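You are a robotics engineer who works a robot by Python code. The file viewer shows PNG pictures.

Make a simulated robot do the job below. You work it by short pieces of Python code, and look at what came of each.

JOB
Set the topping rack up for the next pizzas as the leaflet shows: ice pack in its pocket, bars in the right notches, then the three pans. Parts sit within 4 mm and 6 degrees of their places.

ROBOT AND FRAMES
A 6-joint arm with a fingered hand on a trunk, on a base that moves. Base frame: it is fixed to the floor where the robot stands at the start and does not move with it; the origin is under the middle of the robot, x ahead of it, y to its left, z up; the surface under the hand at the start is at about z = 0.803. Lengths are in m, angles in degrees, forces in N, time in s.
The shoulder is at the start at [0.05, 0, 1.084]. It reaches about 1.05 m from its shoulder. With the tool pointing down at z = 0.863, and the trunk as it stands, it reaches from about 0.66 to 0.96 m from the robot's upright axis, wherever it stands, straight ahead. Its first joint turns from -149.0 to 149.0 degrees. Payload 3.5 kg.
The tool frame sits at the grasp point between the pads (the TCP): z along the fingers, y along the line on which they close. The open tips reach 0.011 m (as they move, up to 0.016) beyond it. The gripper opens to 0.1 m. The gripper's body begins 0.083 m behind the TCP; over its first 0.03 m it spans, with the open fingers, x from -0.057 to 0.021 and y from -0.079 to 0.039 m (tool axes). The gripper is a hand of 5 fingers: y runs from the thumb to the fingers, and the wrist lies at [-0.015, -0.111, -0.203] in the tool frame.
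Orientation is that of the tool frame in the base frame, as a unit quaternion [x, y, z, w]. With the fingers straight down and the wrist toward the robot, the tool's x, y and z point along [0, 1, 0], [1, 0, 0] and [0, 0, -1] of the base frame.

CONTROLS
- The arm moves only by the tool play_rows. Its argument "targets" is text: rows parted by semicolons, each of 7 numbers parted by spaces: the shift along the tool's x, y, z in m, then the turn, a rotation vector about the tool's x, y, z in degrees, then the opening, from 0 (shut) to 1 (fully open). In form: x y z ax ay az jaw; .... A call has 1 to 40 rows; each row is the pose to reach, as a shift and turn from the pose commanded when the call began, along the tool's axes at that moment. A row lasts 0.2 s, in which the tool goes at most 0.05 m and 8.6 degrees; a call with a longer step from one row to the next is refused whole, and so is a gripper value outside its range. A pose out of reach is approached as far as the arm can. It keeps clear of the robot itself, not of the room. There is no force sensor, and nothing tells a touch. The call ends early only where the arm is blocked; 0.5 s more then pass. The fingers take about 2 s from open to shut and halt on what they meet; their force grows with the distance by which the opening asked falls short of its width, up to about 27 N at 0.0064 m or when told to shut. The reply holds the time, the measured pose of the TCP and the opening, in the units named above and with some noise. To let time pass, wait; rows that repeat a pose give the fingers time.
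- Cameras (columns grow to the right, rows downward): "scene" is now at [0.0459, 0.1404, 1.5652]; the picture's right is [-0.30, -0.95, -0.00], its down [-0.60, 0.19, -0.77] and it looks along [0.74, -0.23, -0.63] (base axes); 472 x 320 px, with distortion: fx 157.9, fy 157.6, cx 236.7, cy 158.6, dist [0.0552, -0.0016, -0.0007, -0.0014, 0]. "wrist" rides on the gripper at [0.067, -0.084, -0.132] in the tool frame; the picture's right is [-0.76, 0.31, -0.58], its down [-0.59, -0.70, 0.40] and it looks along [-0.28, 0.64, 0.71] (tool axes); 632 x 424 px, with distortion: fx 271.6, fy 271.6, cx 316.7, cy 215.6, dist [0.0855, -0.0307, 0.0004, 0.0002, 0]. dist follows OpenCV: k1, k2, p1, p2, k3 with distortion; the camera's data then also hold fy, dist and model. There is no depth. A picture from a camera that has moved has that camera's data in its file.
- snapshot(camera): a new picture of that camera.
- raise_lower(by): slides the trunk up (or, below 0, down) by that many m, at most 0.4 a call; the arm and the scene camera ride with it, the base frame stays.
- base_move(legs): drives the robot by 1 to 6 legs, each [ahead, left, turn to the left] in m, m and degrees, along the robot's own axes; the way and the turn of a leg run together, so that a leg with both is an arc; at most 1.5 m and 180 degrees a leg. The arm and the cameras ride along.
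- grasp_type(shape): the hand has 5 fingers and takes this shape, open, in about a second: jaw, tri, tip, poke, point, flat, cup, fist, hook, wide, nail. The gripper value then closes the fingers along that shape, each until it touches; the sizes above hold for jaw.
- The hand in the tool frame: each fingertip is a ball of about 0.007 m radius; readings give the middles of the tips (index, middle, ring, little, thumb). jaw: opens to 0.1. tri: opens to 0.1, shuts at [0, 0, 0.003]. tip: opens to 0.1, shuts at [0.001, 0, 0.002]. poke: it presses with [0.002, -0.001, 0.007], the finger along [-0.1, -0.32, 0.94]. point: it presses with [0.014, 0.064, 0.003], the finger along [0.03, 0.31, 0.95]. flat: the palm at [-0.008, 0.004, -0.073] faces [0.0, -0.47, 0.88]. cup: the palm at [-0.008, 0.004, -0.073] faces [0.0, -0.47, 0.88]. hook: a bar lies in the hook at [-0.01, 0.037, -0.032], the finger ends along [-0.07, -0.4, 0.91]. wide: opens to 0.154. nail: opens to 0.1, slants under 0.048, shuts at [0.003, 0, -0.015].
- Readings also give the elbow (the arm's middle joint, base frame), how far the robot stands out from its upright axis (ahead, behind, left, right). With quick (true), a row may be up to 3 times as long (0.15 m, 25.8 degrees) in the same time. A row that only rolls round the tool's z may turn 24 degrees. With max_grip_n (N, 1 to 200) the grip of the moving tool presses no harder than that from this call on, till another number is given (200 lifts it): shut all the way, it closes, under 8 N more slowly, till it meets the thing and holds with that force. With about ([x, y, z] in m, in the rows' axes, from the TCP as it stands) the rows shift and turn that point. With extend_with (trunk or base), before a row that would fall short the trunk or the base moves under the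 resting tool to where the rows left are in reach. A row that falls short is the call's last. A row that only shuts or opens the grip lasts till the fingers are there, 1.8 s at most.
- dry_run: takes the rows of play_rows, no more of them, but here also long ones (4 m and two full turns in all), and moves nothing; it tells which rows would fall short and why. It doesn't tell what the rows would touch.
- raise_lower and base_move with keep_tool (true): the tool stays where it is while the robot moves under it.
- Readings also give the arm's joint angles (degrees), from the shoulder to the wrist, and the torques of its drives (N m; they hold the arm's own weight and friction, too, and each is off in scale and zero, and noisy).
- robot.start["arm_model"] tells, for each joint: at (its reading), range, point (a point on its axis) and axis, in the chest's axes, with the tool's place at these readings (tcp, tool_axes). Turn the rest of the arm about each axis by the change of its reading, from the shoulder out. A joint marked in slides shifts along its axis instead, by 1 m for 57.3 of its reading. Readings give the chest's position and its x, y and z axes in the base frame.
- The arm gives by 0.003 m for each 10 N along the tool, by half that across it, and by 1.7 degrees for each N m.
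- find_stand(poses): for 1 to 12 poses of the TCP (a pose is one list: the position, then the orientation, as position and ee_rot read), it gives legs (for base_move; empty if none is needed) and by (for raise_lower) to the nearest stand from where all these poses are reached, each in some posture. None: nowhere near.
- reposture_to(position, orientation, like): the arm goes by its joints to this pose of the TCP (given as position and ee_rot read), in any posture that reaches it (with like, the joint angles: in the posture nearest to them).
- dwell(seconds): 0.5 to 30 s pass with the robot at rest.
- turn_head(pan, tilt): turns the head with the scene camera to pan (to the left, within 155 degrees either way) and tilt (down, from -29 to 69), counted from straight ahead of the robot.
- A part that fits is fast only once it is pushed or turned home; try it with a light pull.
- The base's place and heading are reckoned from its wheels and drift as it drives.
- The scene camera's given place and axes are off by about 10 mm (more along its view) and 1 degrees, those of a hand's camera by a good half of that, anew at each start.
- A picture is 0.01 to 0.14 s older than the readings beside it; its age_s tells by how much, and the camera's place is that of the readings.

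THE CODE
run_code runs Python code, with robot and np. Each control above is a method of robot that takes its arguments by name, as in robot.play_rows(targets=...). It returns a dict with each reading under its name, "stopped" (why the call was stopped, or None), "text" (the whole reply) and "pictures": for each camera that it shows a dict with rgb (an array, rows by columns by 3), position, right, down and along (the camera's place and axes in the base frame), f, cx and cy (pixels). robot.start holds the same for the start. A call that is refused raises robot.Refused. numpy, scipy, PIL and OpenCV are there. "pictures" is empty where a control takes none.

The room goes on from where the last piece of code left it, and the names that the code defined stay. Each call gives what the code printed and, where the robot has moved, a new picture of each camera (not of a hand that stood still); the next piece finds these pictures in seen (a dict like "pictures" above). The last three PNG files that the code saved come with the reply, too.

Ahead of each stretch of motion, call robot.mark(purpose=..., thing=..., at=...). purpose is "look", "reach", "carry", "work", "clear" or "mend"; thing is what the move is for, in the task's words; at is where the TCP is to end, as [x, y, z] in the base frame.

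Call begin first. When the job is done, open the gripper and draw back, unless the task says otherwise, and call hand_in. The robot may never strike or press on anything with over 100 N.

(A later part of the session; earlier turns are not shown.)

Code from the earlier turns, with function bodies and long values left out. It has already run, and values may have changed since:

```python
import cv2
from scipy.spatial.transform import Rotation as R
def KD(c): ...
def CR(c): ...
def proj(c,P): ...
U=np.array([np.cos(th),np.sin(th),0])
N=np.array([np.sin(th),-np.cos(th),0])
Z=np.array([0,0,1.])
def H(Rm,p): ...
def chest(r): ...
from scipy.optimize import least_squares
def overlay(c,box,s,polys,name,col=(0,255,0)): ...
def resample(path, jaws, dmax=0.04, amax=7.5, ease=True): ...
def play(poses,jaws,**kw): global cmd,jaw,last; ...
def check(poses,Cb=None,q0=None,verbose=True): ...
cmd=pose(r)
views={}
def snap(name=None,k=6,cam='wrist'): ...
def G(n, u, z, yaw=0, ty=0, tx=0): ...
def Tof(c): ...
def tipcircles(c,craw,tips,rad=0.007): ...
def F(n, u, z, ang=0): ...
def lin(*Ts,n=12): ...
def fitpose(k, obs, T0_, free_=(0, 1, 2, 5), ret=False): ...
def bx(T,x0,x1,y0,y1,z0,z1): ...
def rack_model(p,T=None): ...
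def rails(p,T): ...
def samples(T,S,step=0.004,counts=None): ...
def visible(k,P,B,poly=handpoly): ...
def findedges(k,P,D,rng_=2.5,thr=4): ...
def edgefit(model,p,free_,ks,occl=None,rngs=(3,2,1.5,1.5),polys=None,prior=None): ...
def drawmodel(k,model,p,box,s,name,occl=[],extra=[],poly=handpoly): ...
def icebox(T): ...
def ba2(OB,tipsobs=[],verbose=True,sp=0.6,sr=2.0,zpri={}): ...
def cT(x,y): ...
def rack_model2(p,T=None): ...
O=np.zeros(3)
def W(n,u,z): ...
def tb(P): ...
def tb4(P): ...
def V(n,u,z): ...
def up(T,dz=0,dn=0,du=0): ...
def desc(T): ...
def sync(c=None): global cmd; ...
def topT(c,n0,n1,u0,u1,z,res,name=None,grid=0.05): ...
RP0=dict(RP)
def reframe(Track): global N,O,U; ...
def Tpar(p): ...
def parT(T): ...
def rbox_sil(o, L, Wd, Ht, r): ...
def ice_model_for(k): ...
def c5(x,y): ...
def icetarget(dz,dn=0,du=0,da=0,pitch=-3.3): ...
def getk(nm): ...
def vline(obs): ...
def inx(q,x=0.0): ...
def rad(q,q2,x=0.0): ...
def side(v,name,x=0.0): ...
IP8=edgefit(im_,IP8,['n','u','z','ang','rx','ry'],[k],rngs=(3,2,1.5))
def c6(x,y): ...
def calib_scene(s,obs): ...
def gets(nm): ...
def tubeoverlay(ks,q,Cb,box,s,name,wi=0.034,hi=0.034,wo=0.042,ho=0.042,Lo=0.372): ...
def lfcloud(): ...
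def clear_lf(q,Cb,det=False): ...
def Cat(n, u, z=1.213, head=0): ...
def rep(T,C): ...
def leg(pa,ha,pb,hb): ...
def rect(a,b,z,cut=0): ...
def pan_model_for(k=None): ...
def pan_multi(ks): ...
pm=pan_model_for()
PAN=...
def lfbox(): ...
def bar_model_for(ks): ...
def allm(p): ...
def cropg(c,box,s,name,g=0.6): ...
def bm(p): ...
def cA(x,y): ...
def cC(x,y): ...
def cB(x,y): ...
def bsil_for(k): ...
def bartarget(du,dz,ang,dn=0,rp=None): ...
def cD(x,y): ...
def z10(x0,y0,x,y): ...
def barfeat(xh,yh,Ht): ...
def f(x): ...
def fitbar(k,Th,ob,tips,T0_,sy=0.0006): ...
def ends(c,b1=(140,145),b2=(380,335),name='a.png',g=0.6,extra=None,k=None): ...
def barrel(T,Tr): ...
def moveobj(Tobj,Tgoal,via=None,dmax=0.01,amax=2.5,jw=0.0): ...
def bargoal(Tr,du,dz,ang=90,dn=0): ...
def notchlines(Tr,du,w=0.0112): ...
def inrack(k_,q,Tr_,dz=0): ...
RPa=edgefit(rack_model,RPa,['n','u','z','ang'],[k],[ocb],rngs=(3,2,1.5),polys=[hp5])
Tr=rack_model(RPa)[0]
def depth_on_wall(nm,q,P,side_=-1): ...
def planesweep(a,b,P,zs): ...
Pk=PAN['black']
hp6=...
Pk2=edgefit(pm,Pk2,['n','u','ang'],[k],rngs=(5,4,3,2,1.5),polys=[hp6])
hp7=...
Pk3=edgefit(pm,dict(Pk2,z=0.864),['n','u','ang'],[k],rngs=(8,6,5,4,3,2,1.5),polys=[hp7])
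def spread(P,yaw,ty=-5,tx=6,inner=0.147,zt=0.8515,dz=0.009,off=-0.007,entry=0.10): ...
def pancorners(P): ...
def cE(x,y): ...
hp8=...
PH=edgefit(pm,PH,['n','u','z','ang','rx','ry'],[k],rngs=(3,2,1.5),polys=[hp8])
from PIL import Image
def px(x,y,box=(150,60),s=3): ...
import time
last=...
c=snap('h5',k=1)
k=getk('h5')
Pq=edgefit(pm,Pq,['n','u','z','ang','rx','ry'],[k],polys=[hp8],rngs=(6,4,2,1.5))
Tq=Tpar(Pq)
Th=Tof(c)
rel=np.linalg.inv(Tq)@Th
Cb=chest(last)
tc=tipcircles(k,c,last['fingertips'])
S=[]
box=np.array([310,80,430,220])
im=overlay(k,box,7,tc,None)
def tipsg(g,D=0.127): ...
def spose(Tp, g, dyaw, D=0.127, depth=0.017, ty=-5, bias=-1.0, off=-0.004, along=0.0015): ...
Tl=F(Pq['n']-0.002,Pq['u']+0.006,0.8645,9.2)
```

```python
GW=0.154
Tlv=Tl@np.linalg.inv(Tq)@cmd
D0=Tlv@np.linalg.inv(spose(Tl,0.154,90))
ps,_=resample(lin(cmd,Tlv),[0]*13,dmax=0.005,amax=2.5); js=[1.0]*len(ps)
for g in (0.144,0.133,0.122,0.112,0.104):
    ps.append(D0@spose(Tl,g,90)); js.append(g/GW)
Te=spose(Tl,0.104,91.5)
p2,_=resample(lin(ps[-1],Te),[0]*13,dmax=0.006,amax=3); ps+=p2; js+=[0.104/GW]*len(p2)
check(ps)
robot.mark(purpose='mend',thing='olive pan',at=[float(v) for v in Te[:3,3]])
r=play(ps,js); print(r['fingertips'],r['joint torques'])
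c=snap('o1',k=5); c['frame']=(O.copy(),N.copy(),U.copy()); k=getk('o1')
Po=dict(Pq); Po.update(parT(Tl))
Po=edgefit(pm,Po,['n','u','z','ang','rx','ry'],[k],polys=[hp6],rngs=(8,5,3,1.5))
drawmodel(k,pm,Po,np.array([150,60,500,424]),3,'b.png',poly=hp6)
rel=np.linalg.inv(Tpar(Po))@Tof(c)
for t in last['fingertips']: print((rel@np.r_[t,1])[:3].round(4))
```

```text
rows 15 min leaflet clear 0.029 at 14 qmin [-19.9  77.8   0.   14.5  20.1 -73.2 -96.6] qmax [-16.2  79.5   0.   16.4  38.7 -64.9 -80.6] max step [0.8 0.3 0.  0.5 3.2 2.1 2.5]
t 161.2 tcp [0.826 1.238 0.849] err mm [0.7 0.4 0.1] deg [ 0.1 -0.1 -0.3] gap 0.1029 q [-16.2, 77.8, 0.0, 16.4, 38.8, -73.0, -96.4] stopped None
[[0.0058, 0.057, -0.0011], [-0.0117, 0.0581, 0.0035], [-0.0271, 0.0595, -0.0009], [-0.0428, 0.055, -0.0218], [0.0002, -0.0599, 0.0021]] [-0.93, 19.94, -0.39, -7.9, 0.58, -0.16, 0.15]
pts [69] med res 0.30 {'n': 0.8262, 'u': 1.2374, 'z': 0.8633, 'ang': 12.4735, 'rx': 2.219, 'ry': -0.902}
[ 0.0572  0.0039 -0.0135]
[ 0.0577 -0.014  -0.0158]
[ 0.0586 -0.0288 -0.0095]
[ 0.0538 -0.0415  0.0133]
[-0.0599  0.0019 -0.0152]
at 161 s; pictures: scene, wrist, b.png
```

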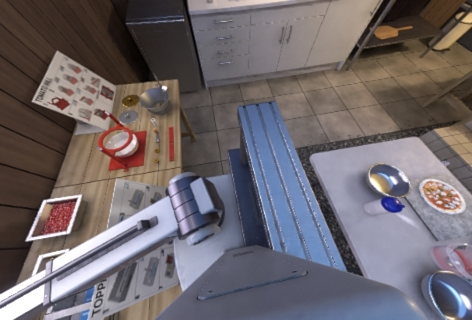

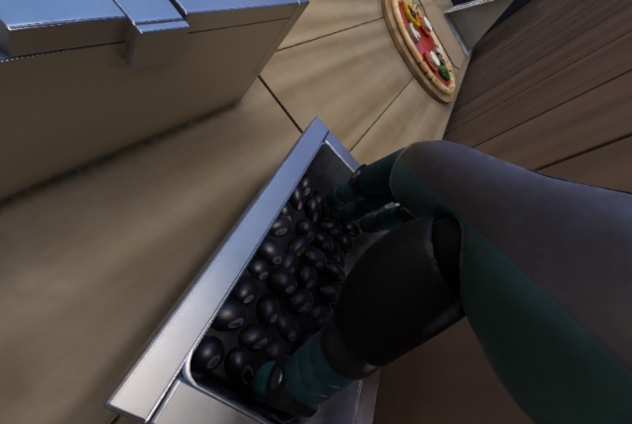

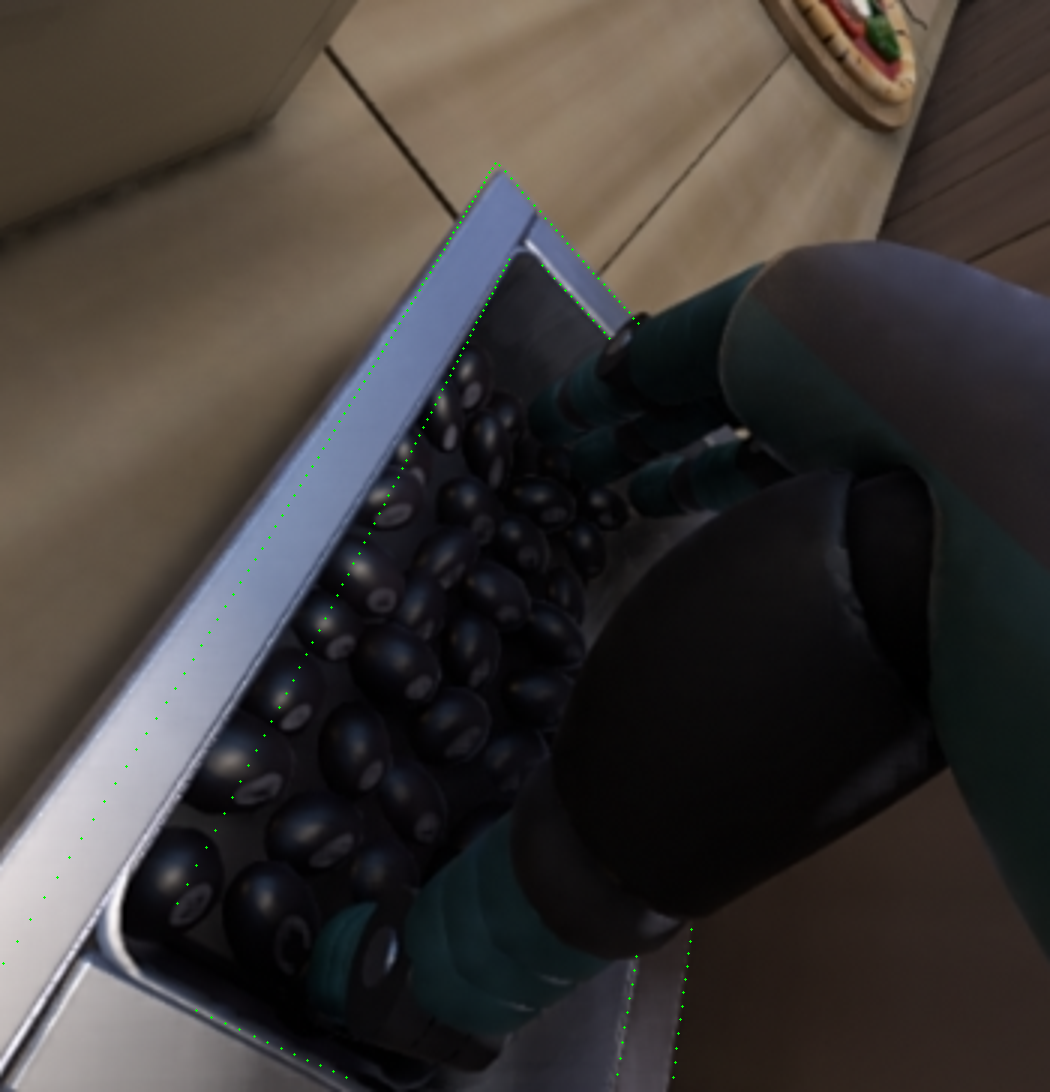

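```python
from scipy.ndimage import gaussian_filter, map_coordinates
def fproj(k,P):
    K,Dd=KD(k); Dd=np.ravel(Dd); Q=(P-np.array(k['position']))@CR(k); x=Q[...,0]/Q[...,2]; y=Q[...,1]/Q[...,2]; r2=x*x+y*y; f=1+Dd[0]*r2+Dd[1]*r2*r2
    return np.stack([K[0,0]*(x*f+2*Dd[2]*x*y+Dd[3]*(r2+2*x*x))+K[0,2],K[1,1]*(y*f+Dd[2]*(r2+2*y*y)+2*Dd[3]*x*y)+K[1,2]],-1)
def orient_maps(k):
    if 'om' in k: return k['om']
    im=(k['rgb'].astype('f4')/255)**0.6; gx=[];gy=[]
    for i in range(3):
        g=cv2.GaussianBlur(im[...,i],(0,0),0.9); gx.append(cv2.Sobel(g,cv2.CV_32F,1,0)/8); gy.append(cv2.Sobel(g,cv2.CV_32F,0,1)/8)
    gx=np.array(gx);gy=np.array(gy); mag=np.sqrt((gx**2+gy**2).mean(0))+1e-6; out=[]
    for a in np.arange(16)*np.pi/16:
        d=np.sqrt(((gx*np.cos(a)+gy*np.sin(a))**2).mean(0)); e=np.minimum(mag/0.018,1)*(d/mag)**8
        kk=np.zeros((9,9),'f4'); cv2.line(kk,(int(round(4-4*np.sin(a))),int(round(4+4*np.cos(a)))),(int(round(4+4*np.sin(a))),int(round(4-4*np.cos(a)))),1); out.append(cv2.filter2D(e.astype('f4'),-1,kk/kk.sum())**2)
    k['om']={s:np.array([cv2.GaussianBlur(o,(0,0),s) if s else o for o in out]) for s in (0,1.5,3,5)}; return k['om']
def cem(model,p,k,poly,sd=(0.005,0.005,0.004,4,3,3),occl=[],seed=0,n=1500):
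    rg=np.random.default_rng(seed); om=orient_maps(k); T,S,B=model(p); P,Dr,_=samples(T,S,0.005)
    ok=visible(k,P,B+occl,poly); P,Dr=P[ok],Dr[ok]; L=(P-T[:3,3])@T[:3,:3]
    t=fproj(k,P+Dr*0.001)-fproj(k,P); w=np.linalg.norm(t,axis=1)**0.5; w/=w.sum(); ai=np.round((np.arctan2(t[:,0],-t[:,1])%np.pi)/np.pi*16).astype(int)%16
    sd=np.array(sd,float); sd[3:]=np.radians(sd[3:]); sd=sd[[0,1,2,4,5,3]]
    def score(X,s):
        Rm=R.from_rotvec(X[:,3:]).as_matrix(); Q=(np.einsum('nij,pj->npi',Rm,L)+X[:,None,:3])@T[:3,:3].T+T[:3,3]
        uv=np.round(fproj(k,Q)).astype(int); ins=(uv[...,0]>=0)&(uv[...,0]<632)&(uv[...,1]>=0)&(uv[...,1]<424)
        return (om[s][ai[None],np.clip(uv[...,1],0,423),np.clip(uv[...,0],0,631)]*ins)@w
    X=rg.normal(size=(3*n,6))*sd; sp=0.5
    for s in (5,5,3,3,1.5,1.5,0,0):
        e=X[np.argsort(-score(X,s))[:60]]; a,b,c_=[e[rg.integers(0,60,n)] for _ in range(3)]
        X=np.concatenate([e,a+(b-c_)*rg.uniform(0.1,0.7,(n,1))+rg.normal(size=(n,6))*sd*sp*0.2]); sp*=0.75
    sc=score(X,0); x=X[sc.argmax()]; p=dict(p); p.update(parT(T@H(R.from_rotvec(x[3:]).as_matrix(),x[:3]))); return p,sc.max()
def panfit(p,k,poly,sd=(0.005,0.005,0.004,4,3,3),free=('n','u','z','ang','rx','ry'),occl=[]):
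    p1,s=cem(pm,p,k,poly,sd,occl); p2=edgefit(pm,p1,list(free),[k],occl=[occl],polys=[poly],rngs=(2.5,1.5)); print('score %.2f'%s); return p2,s
t0=time.time(); Po=dict(Pq); Po.update(parT(Tl)); Po,s=panfit(Po,k,hp6); print(time.time()-t0)
drawmodel(k,pm,Po,np.array([80,90,500,424]),3,'b.png',poly=hp6)
rel=np.linalg.inv(Tpar(Po))@Tof(c)
for t in last['fingertips']: print((rel@np.r_[t,1])[:3].round(4))
# test on the held views from a poor guess
for nm in ('h5','s0'):
    p=dict(Pq); p.update(n=Pq['n']+0.004,u=Pq['u']-0.004,ang=Pq['ang']-4,ry=Pq['ry']+4,rx=Pq['rx']-3); panfit(p,getk(nm),hp8)
```

```text
pts [113] med res 0.17 {'n': 0.8245, 'u': 1.2363, 'z': 0.8632, 'ang': 9.5694, 'rx': -2.0146, 'ry': -1.9129}
score 0.87
0.45263075828552246
[ 0.0574  0.0059 -0.0141]
[ 0.0587 -0.0118 -0.0177]
[ 0.0605 -0.027  -0.0126]
[ 0.0568 -0.0416  0.0093]
[-0.0594 -0.0018 -0.0141]
pts [126] med res 0.25 {'n': 0.8326, 'u': 1.2314, 'z': 0.8718, 'ang': 8.7564, 'rx': 4.7857, 'ry': -6.6081}
score 0.79
pts [127] med res 0.26 {'n': 0.8311, 'u': 1.2311, 'z': 0.8725, 'ang': 6.3105, 'rx': 1.848, 'ry': -5.897}
score 0.83
at 161 s; pictures: b.png
```

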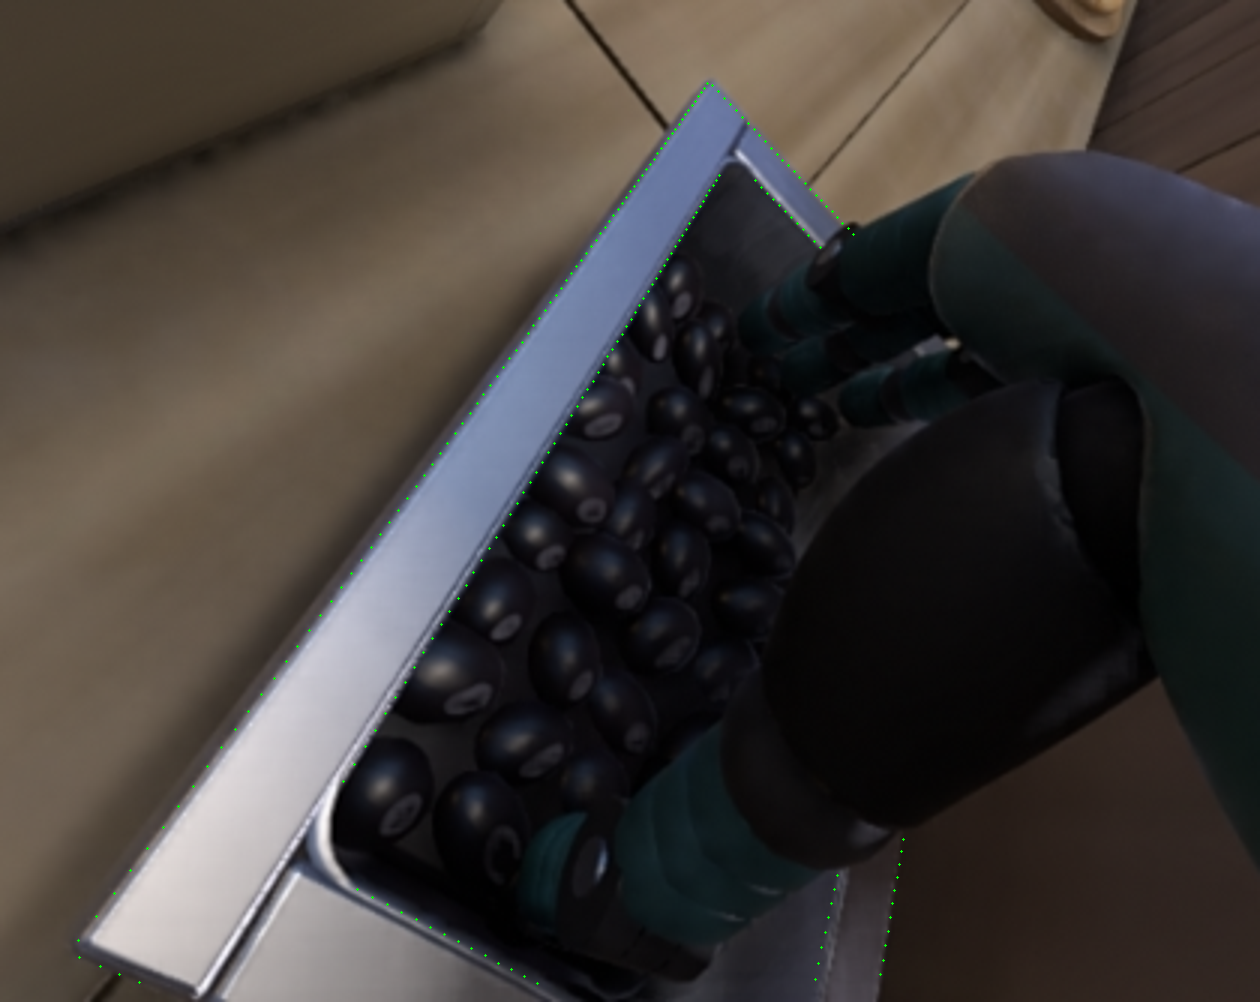

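```python
print(list(views.keys()))
cropg(c,(95,340,235,424),8,'a.png',0.7)
cropg(c,(280,105,380,185),10,'b.png',0.7)
ims=[]
for nm in list(views.keys())[-26:-10]:
    im=cv2.resize(views[nm]['rgb'],(316,212)); cv2.putText(im,nm,(5,20),0,0.6,(255,255,0),2); ims.append(im)
Image.fromarray(np.vstack([np.hstack(ims[i:i+4]) for i in range(0,16,4)])).save('c.png')
```

```text
['v1', 'v0', 'leaf', 'v2', 'v3', 'ice_grip', 'ice_pre', 'ice_grip2', 'ice_lift', 'v4', 'v5', 'v6', 'v7', 'v8', 's2', 's1', 'v9', 'v10', 'v11', 'v12', 'v13', 'v14', 'v15', 'v16', 'v17', 'v18', 'v19', 'v20', 'v21', 'v22', 'v23', 'v24', 'v25', 'v26', 'v27', 'v28', 'v29', 'v30', 'v31', 'h1', 'h2', 'h3', 'h4', 's0', 's3', 's4', 's5', 'h5', 'o1']
at 161 s; pictures: a.png, b.png, c.png
```

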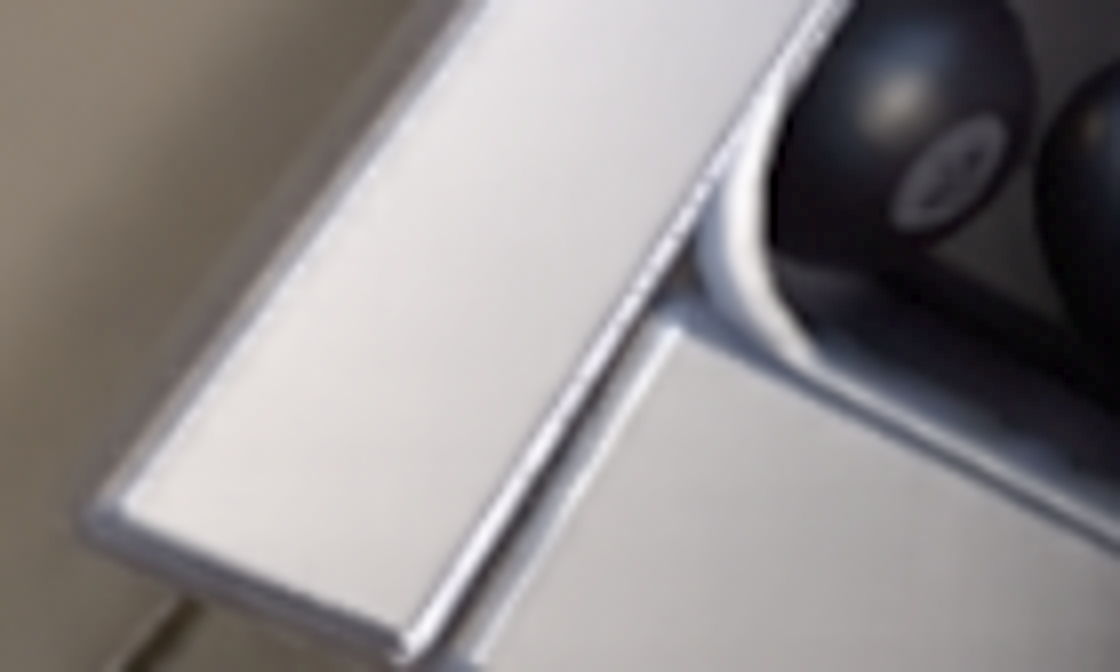

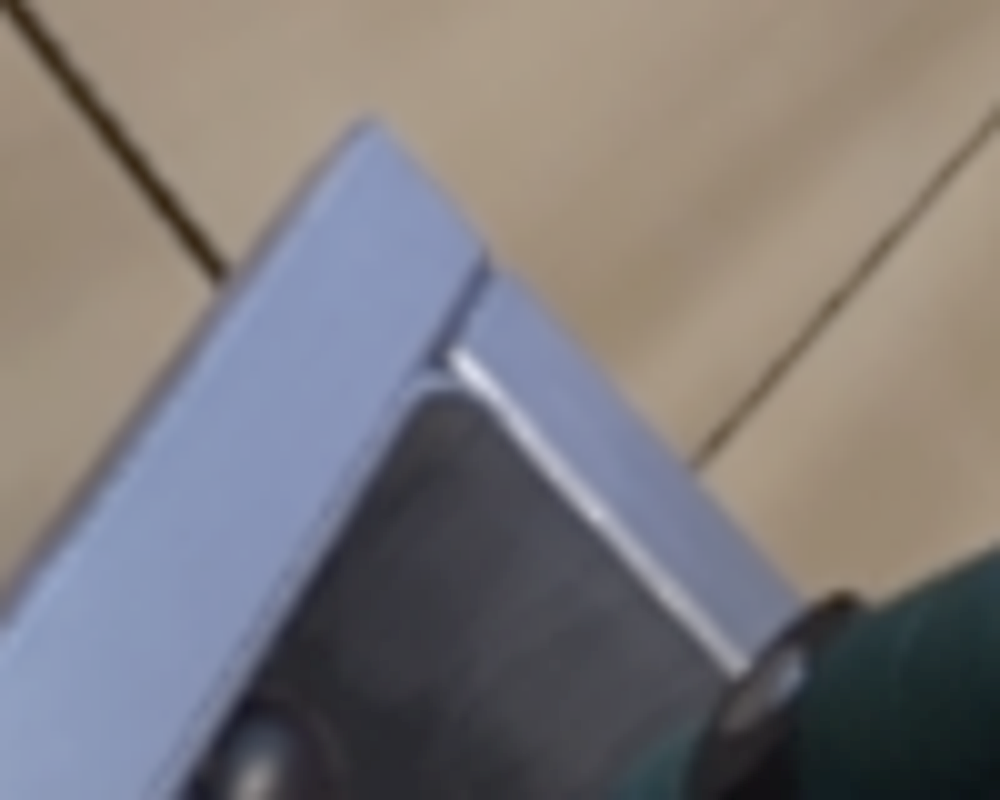

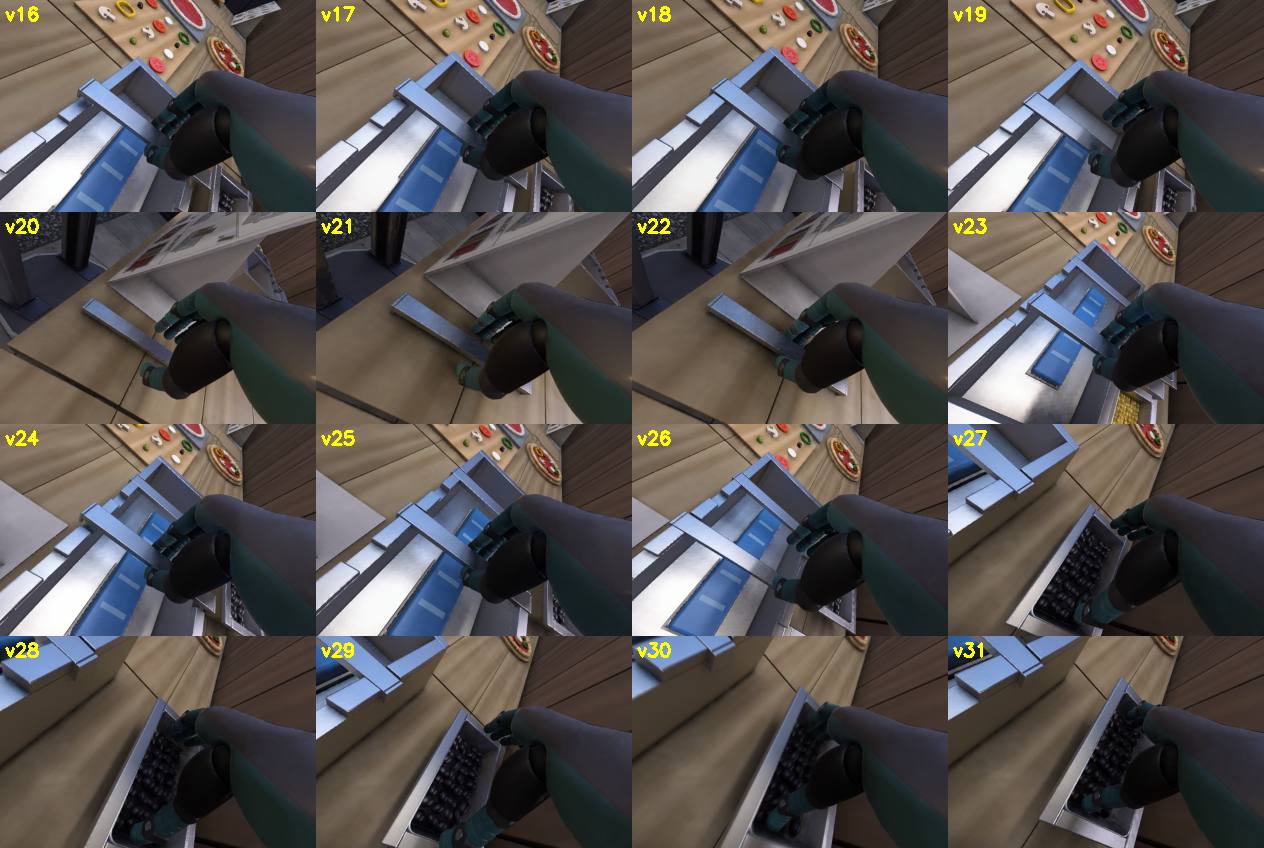

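```python
cropg(views['v27'],(100,150,380,424),4,'a.png',0.6)
cropg(views['v29'],(100,130,390,424),4,'b.png',0.6)
cropg(views['v31'],(150,60,450,424),3,'c.png',0.6)
print(Pk,Pk2,Pk3)
```

```text
{'rx': 0, 'ry': 0, 'L': np.float64(0.1730489833807012), 'fw': np.float64(0.013530543438347215), 'ft': 0.003, 'Ht': 0.063, 'z': np.float64(0.866637018558917), 'n': np.float64(0.8249054443144939), 'u': np.float64(1.2159642957189423), 'ang': np.float64(1.93006816267234), 'Wd': np.float64(0.10551732994746334)} {'rx': 0, 'ry': 0, 'L': 0.1745, 'fw': np.float64(0.013530543438347215), 'ft': 0.005, 'Ht': 0.063, 'z': 0.8645, 'n': np.float64(0.8279663742814385), 'u': np.float64(1.2138658880882771), 'ang': np.float64(1.7919350953313216), 'Wd': 0.106} {'rx': 0, 'ry': 0, 'L': 0.1745, 'fw': np.float64(0.013530543438347215), 'ft': 0.005, 'Ht': 0.063, 'z': 0.864, 'n': np.float64(0.8266971260776709), 'u': np.float64(1.2140932379963716), 'ang': np.float64(3.1388281454716433), 'Wd': 0.106}
at 161 s; pictures: a.png, b.png, c.png
```

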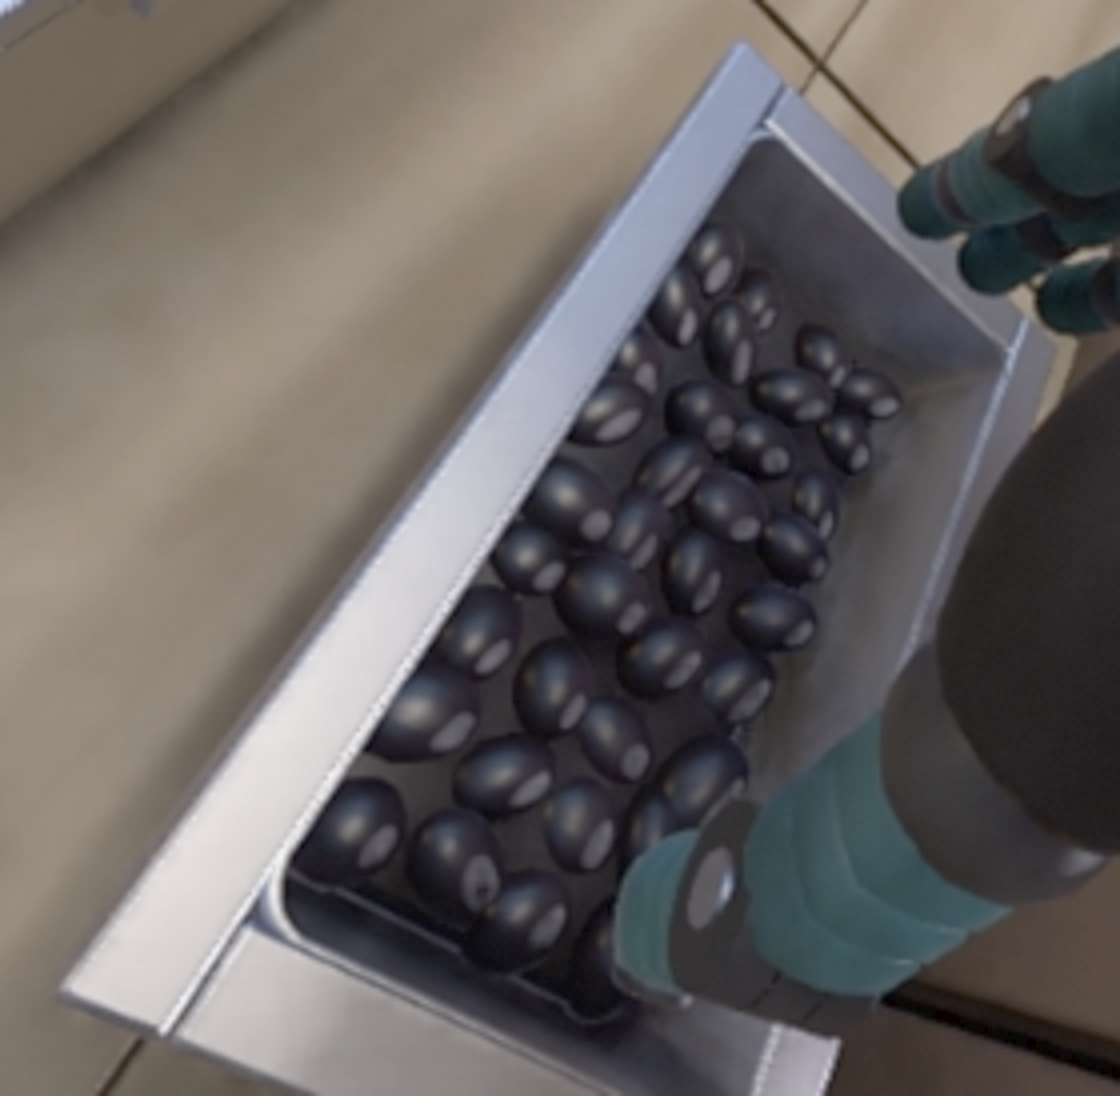

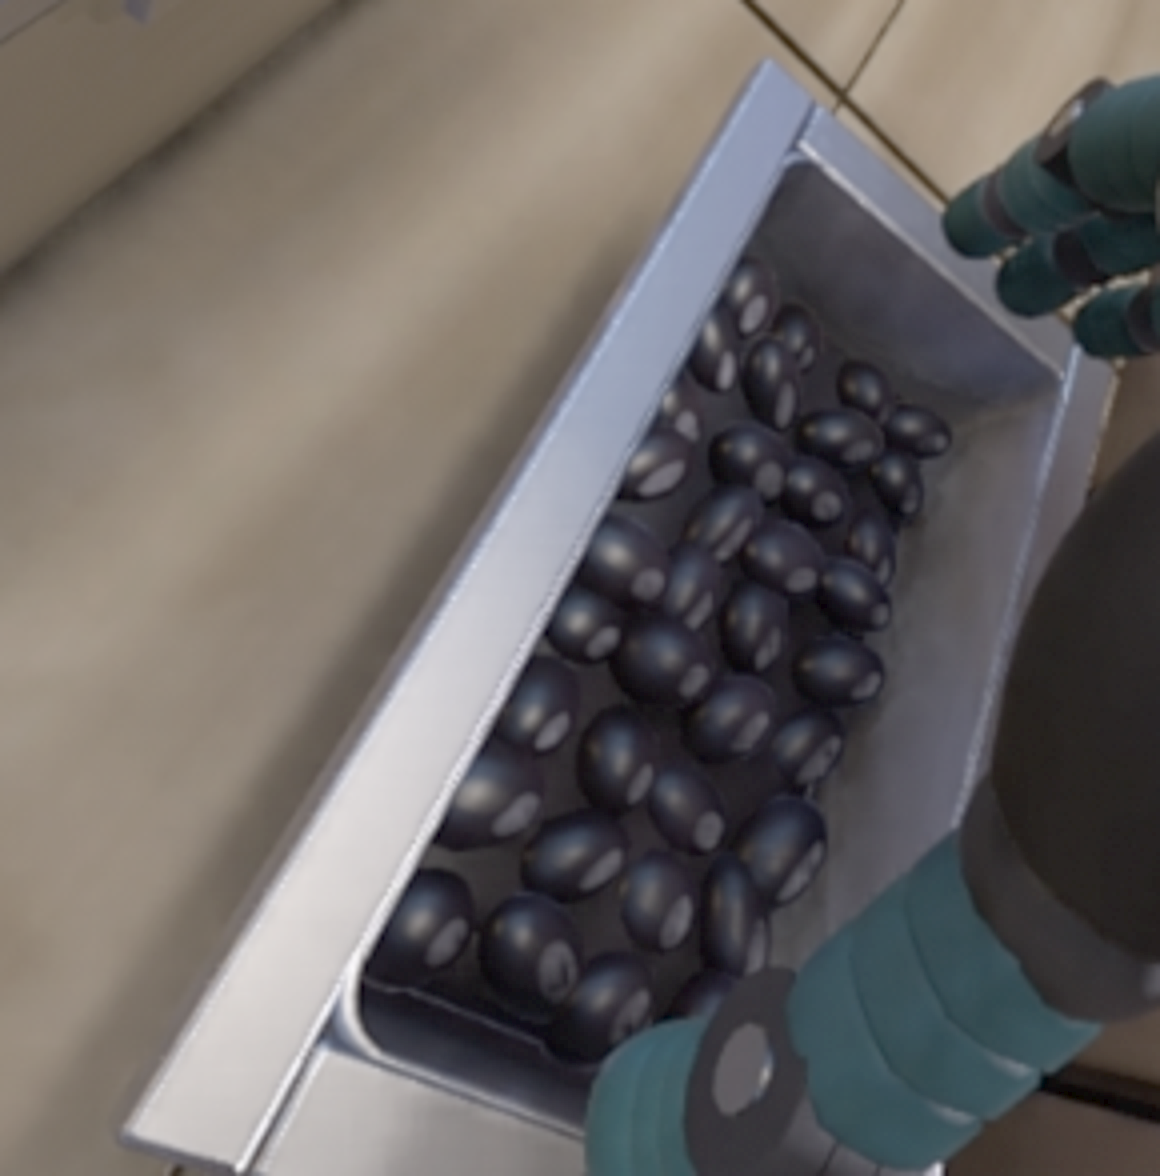

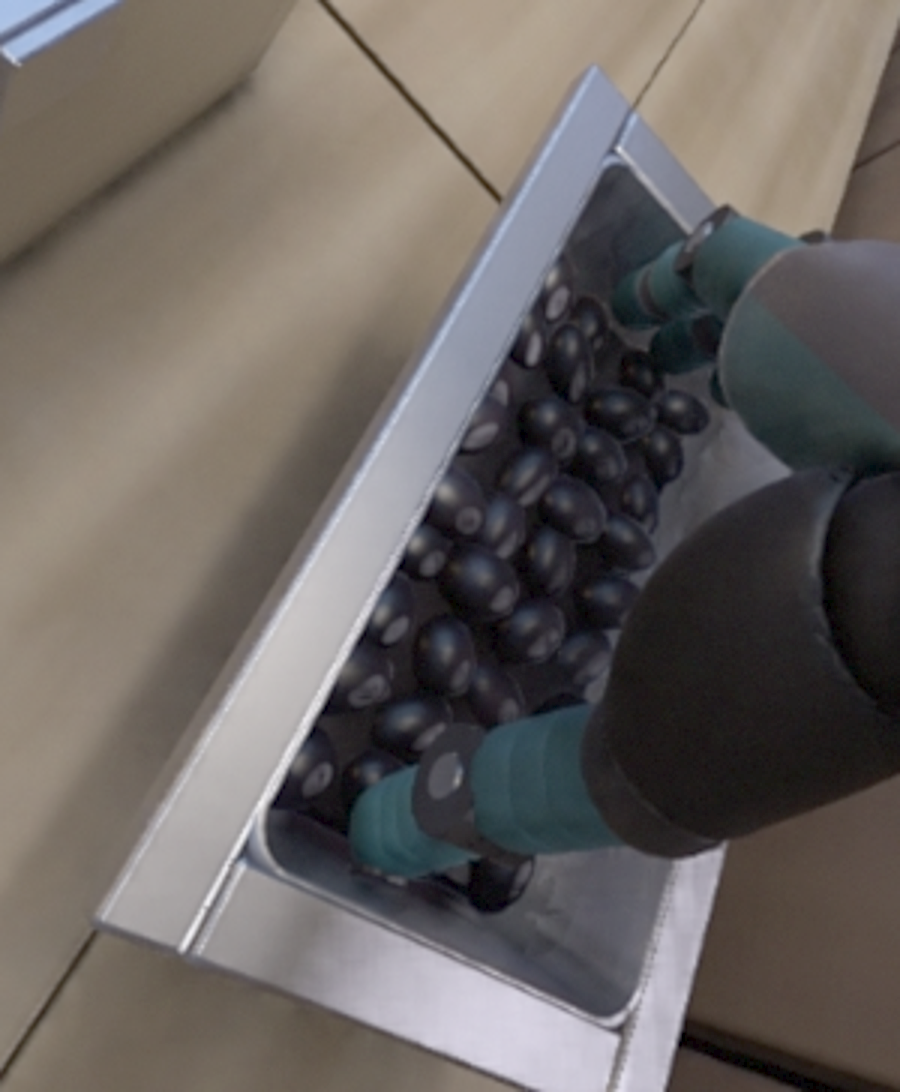

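```python
def PX(box,s,**kw): return {k_:px(*v,box=box,s=s) for k_,v in kw.items()}
OB={'v27':PX((100,150),4,LF=(742,42),sLF=(785,88),iLF=(762,126),iLB=(1008,352),sLB=(1026,316),RF=(64,990),sRF=(168,1035),iRF=(250,915)),
'v29':PX((100,130),4,LF=(768,59),sLF=(817,104),iLF=(797,146),iLB=(1062,377),sLB=(1077,345),RF=(124,1133),iRF=(328,1032),sRF=(244,1172)),
'o1':{**PX((95,340),8,RF=(88,515),iRF=(670,295),sRF=(432,660)),**PX((280,105),10,LF=(370,113),sLF=(490,255),iLF=(440,362))},
'v31':PX((150,60),3,LF=(596,65),sLF=(635,111),iLF=(613,150),RF=(98,918),sRF=(188,957),iRF=(243,852),iRB=(625,1030))}
def kp(L,Wd,fw,fe=None):
    a,b=L/2,Wd/2; fe=fe or fw; o={}
    for nx,sx_ in (('L',1),('R',-1)):
        for ny,sy in (('F',1),('B',-1)):
            o[nx+ny]=[sx_*a,sy*b,0]; o['s'+nx+ny]=[sx_*a,sy*(b-fw),0]; o['i'+nx+ny]=[sx_*(a-fe),sy*(b-fw),0]
    return o
def fkp(x):
    K_=kp(*x[:4]); res=[]
    for i,nm in enumerate(['v27','v29','o1']):
        T=F(x[5+3*i],x[6+3*i],x[4],x[7+3*i]); kk=getk(nm)
        res+=[proj(kk,(T@np.r_[K_[a],1])[:3])[0]-np.array(q) for a,q in OB[nm].items()]
    return np.r_[np.ravel(res),(x[0]-0.176)/0.0005]
s=least_squares(fkp,[0.176,0.108,0.012,0.012,0.864,0.828,1.214,1.8,0.827,1.214,3,0.8245,1.236,9.5],x_scale=[.001]*5+[.001,.001,1]*3)
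print(s.x.round(4),np.sqrt(np.mean(s.fun**2))); KPX=s.x
K_=kp(*s.x[:4])
for i,nm in enumerate(['v27','v29','o1']):
    T_,e=fitpose(getk(nm),[(K_[a],q) for a,q in OB[nm].items()],F(s.x[5+3*i],s.x[6+3*i],s.x[4],s.x[7+3*i]),range(6)); print(nm,desc(T_),e)
T31,e=fitpose(getk('v31'),[(K_[a],q) for a,q in OB['v31'].items()],Tpar(PH),range(6)); print(desc(T31),e)
def rectify(k,T,L,Wd,s=5000,z=0,m=0.012):
    xs=np.arange(-L/2-m,L/2+m,1/s); ys=np.arange(Wd/2+m,-Wd/2-m,-1/s); X,Y_=np.meshgrid(xs,ys)
    P=np.stack([X,Y_,X*0+z],-1)@T[:3,:3].T+T[:3,3]; uv=fproj(k,P).astype('f4')
    im=cv2.remap((255*(k['rgb']/255.)**0.65).astype('u1'),uv[...,0],uv[...,1],cv2.INTER_CUBIC)
    f=lambda x,y:(int(round((x-xs[0])*s)),int(round((ys[0]-y)*s)))
    for ins in (0,0.012):
        for x in np.arange(-L/2+ins,L/2-ins+1e-6,0.004):
            for y in (Wd/2-ins,-Wd/2+ins): cv2.circle(im,f(x,y),1,(0,255,0),-1)
        for y in np.arange(-Wd/2+ins,Wd/2-ins+1e-6,0.004):
            for x in (L/2-ins,-L/2+ins): cv2.circle(im,f(x,y),1,(0,255,0),-1)
    return im
x=s.x
Image.fromarray(np.vstack([rectify(getk('v27'),F(x[5],x[6],x[4],x[7]),x[0],x[1]),rectify(getk('o1'),F(x[11],x[12],x[4],x[13]),x[0],x[1])])).save('a.png')
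Image.fromarray(rectify(getk('v31'),T31,x[0],x[1])).save('b.png')
```

```text
[0.1756 0.1063 0.0131 0.0124 0.862  0.829  1.2153 1.6234 0.8276 1.2155
 2.9234 0.8243 1.2377 9.3784] 0.780555246147842
v27 n,u,z [0.8295 1.2153 0.8603] ang 1.87 zaxis(n,u) [-0.6 -0.8] 0.37645118114356824
v29 n,u,z [0.8276 1.2156 0.8618] ang 2.83 zaxis(n,u) [-0.2  0.5] 0.6228782809466977
o1 n,u,z [0.8243 1.2377 0.8617] ang 9.42 zaxis(n,u) [ 1.1 -0.4] 0.5388888900816251
n,u,z [0.8262 1.2349 0.8816] ang 5.81 zaxis(n,u) [ 2.2 -7.3] 0.4737932699270076
at 161 s; pictures: a.png, b.png
```

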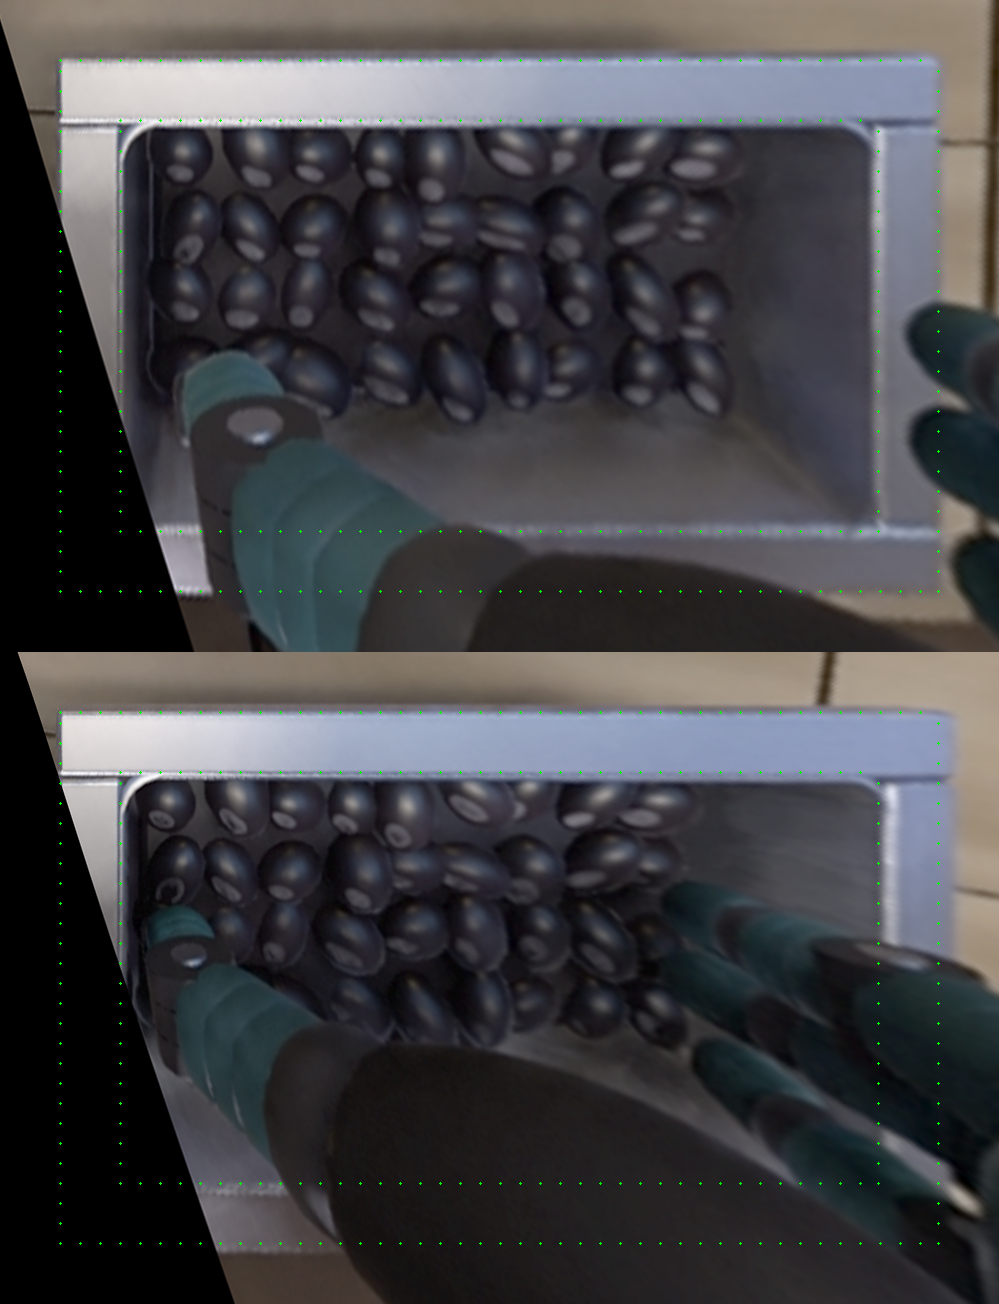

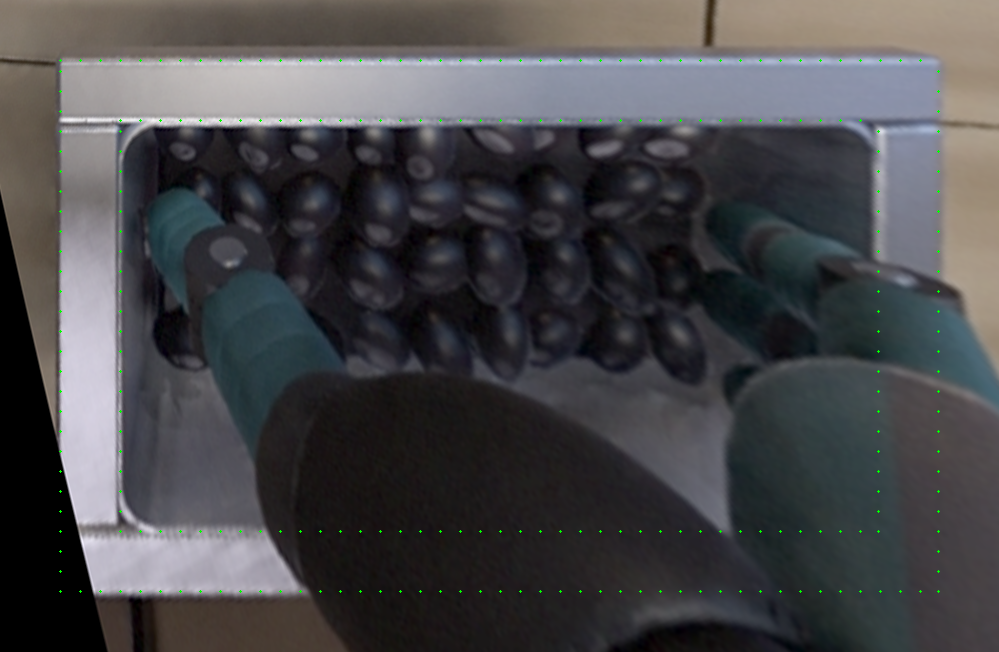

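```python
def pm2(p):
    T=Tpar(p); a,b=p['L']/2,p['Wd']/2; fi=p['fw']; S=[]
    for sg in (1,-1):
        S+=[((a,sg*(b-0.0003),0),(-a,sg*(b-0.0003),0)),((sg*(a-0.0003),b,0),(sg*(a-0.0003),-b,0))]
        S+=[((a,sg*b,-p['ft']),(-a,sg*b,-p['ft']))]
        S+=[((a-fi-0.007,sg*(b-fi),0),(-a+fi+0.007,sg*(b-fi),0)),((sg*(a-fi),b-fi-0.007,0),(sg*(a-fi),-b+fi+0.007,0))]
        for s2 in (1,-1): S+=[((sg*a,s2*(b-0.0128),0),(sg*(a-0.012),s2*(b-0.0128),0))]
    B=[bx(T,-a,a,-b,b,-p['ft']-0.001,0)]
    return T,S,B
def panfit(p,k,poly,sd=(0.004,0.004,0.003,3,3,3),free=('n','u','z','ang','rx','ry'),occl=[],seeds=(0,1)):
    p1,s=max([cem(pm2,p,k,poly,sd,occl,seed=i,n=1000) for i in seeds],key=lambda t:t[1]); p2=edgefit(pm2,p1,list(free),[k],occl=[occl],polys=[poly],rngs=(1.5,1.2)); print('   score %.2f'%s,'cem',desc(Tpar(p1))); return p2,s
SM=dict(L=0.176,Wd=0.1075,fw=0.0133,ft=0.0045,Ht=0.063)
def mk(T,S_=SM): p=dict(S_); p.update(parT(T)); return p
x=KPX; FT={}
for nm,T_,poly in [('v27',F(x[5],x[6],x[4],x[7]),hp6),('v29',F(x[8],x[9],x[4],x[10]),hp7),('o1',F(x[11],x[12],x[4],x[13]),hp6),('v31',T31,hp8),('h3',Tq,hp8),('s0',Tq,hp8),('s5',Tq,hp8),('h5',Tq,hp8)]:
    print(nm); FT[nm],_=panfit(mk(T_),getk(nm),poly); print('   ',desc(Tpar(FT[nm])))
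Image.fromarray(np.vstack([rectify(getk(nm),Tpar(FT[nm]),0.176,0.1075) for nm in ('o1','h5')])).save('a.png')
```

```text
v27
pts [185] med res 0.30 {'n': 0.8296, 'u': 1.2151, 'z': 0.8606, 'ang': 2.2112, 'rx': 0.2093, 'ry': -1.1357}
   score 0.90 cem n,u,z [0.8288 1.2153 0.8616] ang 2.18 zaxis(n,u) [ 0.5 -0.1]
    n,u,z [0.8296 1.2151 0.8606] ang 2.21 zaxis(n,u) [ 0.3 -1.1]
v29
pts [172] med res 0.41 {'n': 0.8293, 'u': 1.2153, 'z': 0.8589, 'ang': 3.8686, 'rx': -1.6689, 'ry': -2.7827}
   score 0.88 cem n,u,z [0.8289 1.2156 0.8597] ang 3.78 zaxis(n,u) [-2.1 -2.1]
    n,u,z [0.8293 1.2153 0.8589] ang 3.95 zaxis(n,u) [-1.5 -2.9]
o1
pts [163] med res 0.27 {'n': 0.8259, 'u': 1.2381, 'z': 0.8609, 'ang': 9.7981, 'rx': -3.2985, 'ry': -2.9442}
   score 0.90 cem n,u,z [0.8256 1.2381 0.8611] ang 9.94 zaxis(n,u) [-2.5 -2.7]
    n,u,z [0.8259 1.2381 0.8609] ang 9.97 zaxis(n,u) [-2.7 -3.5]
v31
pts [186] med res 0.45 {'n': 0.828, 'u': 1.2341, 'z': 0.88, 'ang': 6.6449, 'rx': -1.5967, 'ry': -10.7235}
   score 0.87 cem n,u,z [0.8275 1.2343 0.8803] ang 6.78 zaxis(n,u) [ 0.5 -9.7]
    n,u,z [0.828  1.2341 0.88  ] ang 6.95 zaxis(n,u) [ -0.3 -10.8]
h3
pts [174] med res 0.02 {'n': 0.8365, 'u': 1.2313, 'z': 0.8693, 'ang': 7.6994, 'rx': -2.2265, 'ry': -9.2847}
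   score 0.88 cem n,u,z [0.8368 1.231  0.8693] ang 8.12 zaxis(n,u) [-1.4 -9.9]
    n,u,z [0.8365 1.2313 0.8693] ang 8.06 zaxis(n,u) [-0.9 -9.5]
s0
pts [176] med res 0.15 {'n': 0.8352, 'u': 1.2308, 'z': 0.8684, 'ang': 7.0627, 'rx': -1.0434, 'ry': -9.3787}
   score 0.86 cem n,u,z [0.8353 1.2306 0.8684] ang 7.19 zaxis(n,u) [ 0.1 -9.4]
    n,u,z [0.8352 1.2308 0.8684] ang 7.24 zaxis(n,u) [ 0.1 -9.4]
s5
pts [174] med res 0.17 {'n': 0.8372, 'u': 1.2315, 'z': 0.8681, 'ang': 8.5115, 'rx': -2.0717, 'ry': -8.6557}
   score 0.88 cem n,u,z [0.8371 1.2314 0.8683] ang 8.60 zaxis(n,u) [-0.6 -8.3]
    n,u,z [0.8372 1.2315 0.8681] ang 8.83 zaxis(n,u) [-0.7 -8.8]
h5
pts [171] med res 0.24 {'n': 0.8376, 'u': 1.2312, 'z': 0.8664, 'ang': 9.362, 'rx': 1.712, 'ry': -9.647}
   score 0.86 cem n,u,z [0.8379 1.2308 0.8662] ang 9.11 zaxis(n,u) [ 2.8 -9.8]
    n,u,z [0.8376 1.2312 0.8664] ang 9.07 zaxis(n,u) [ 3.2 -9.2]
at 161 s; pictures: a.png
```

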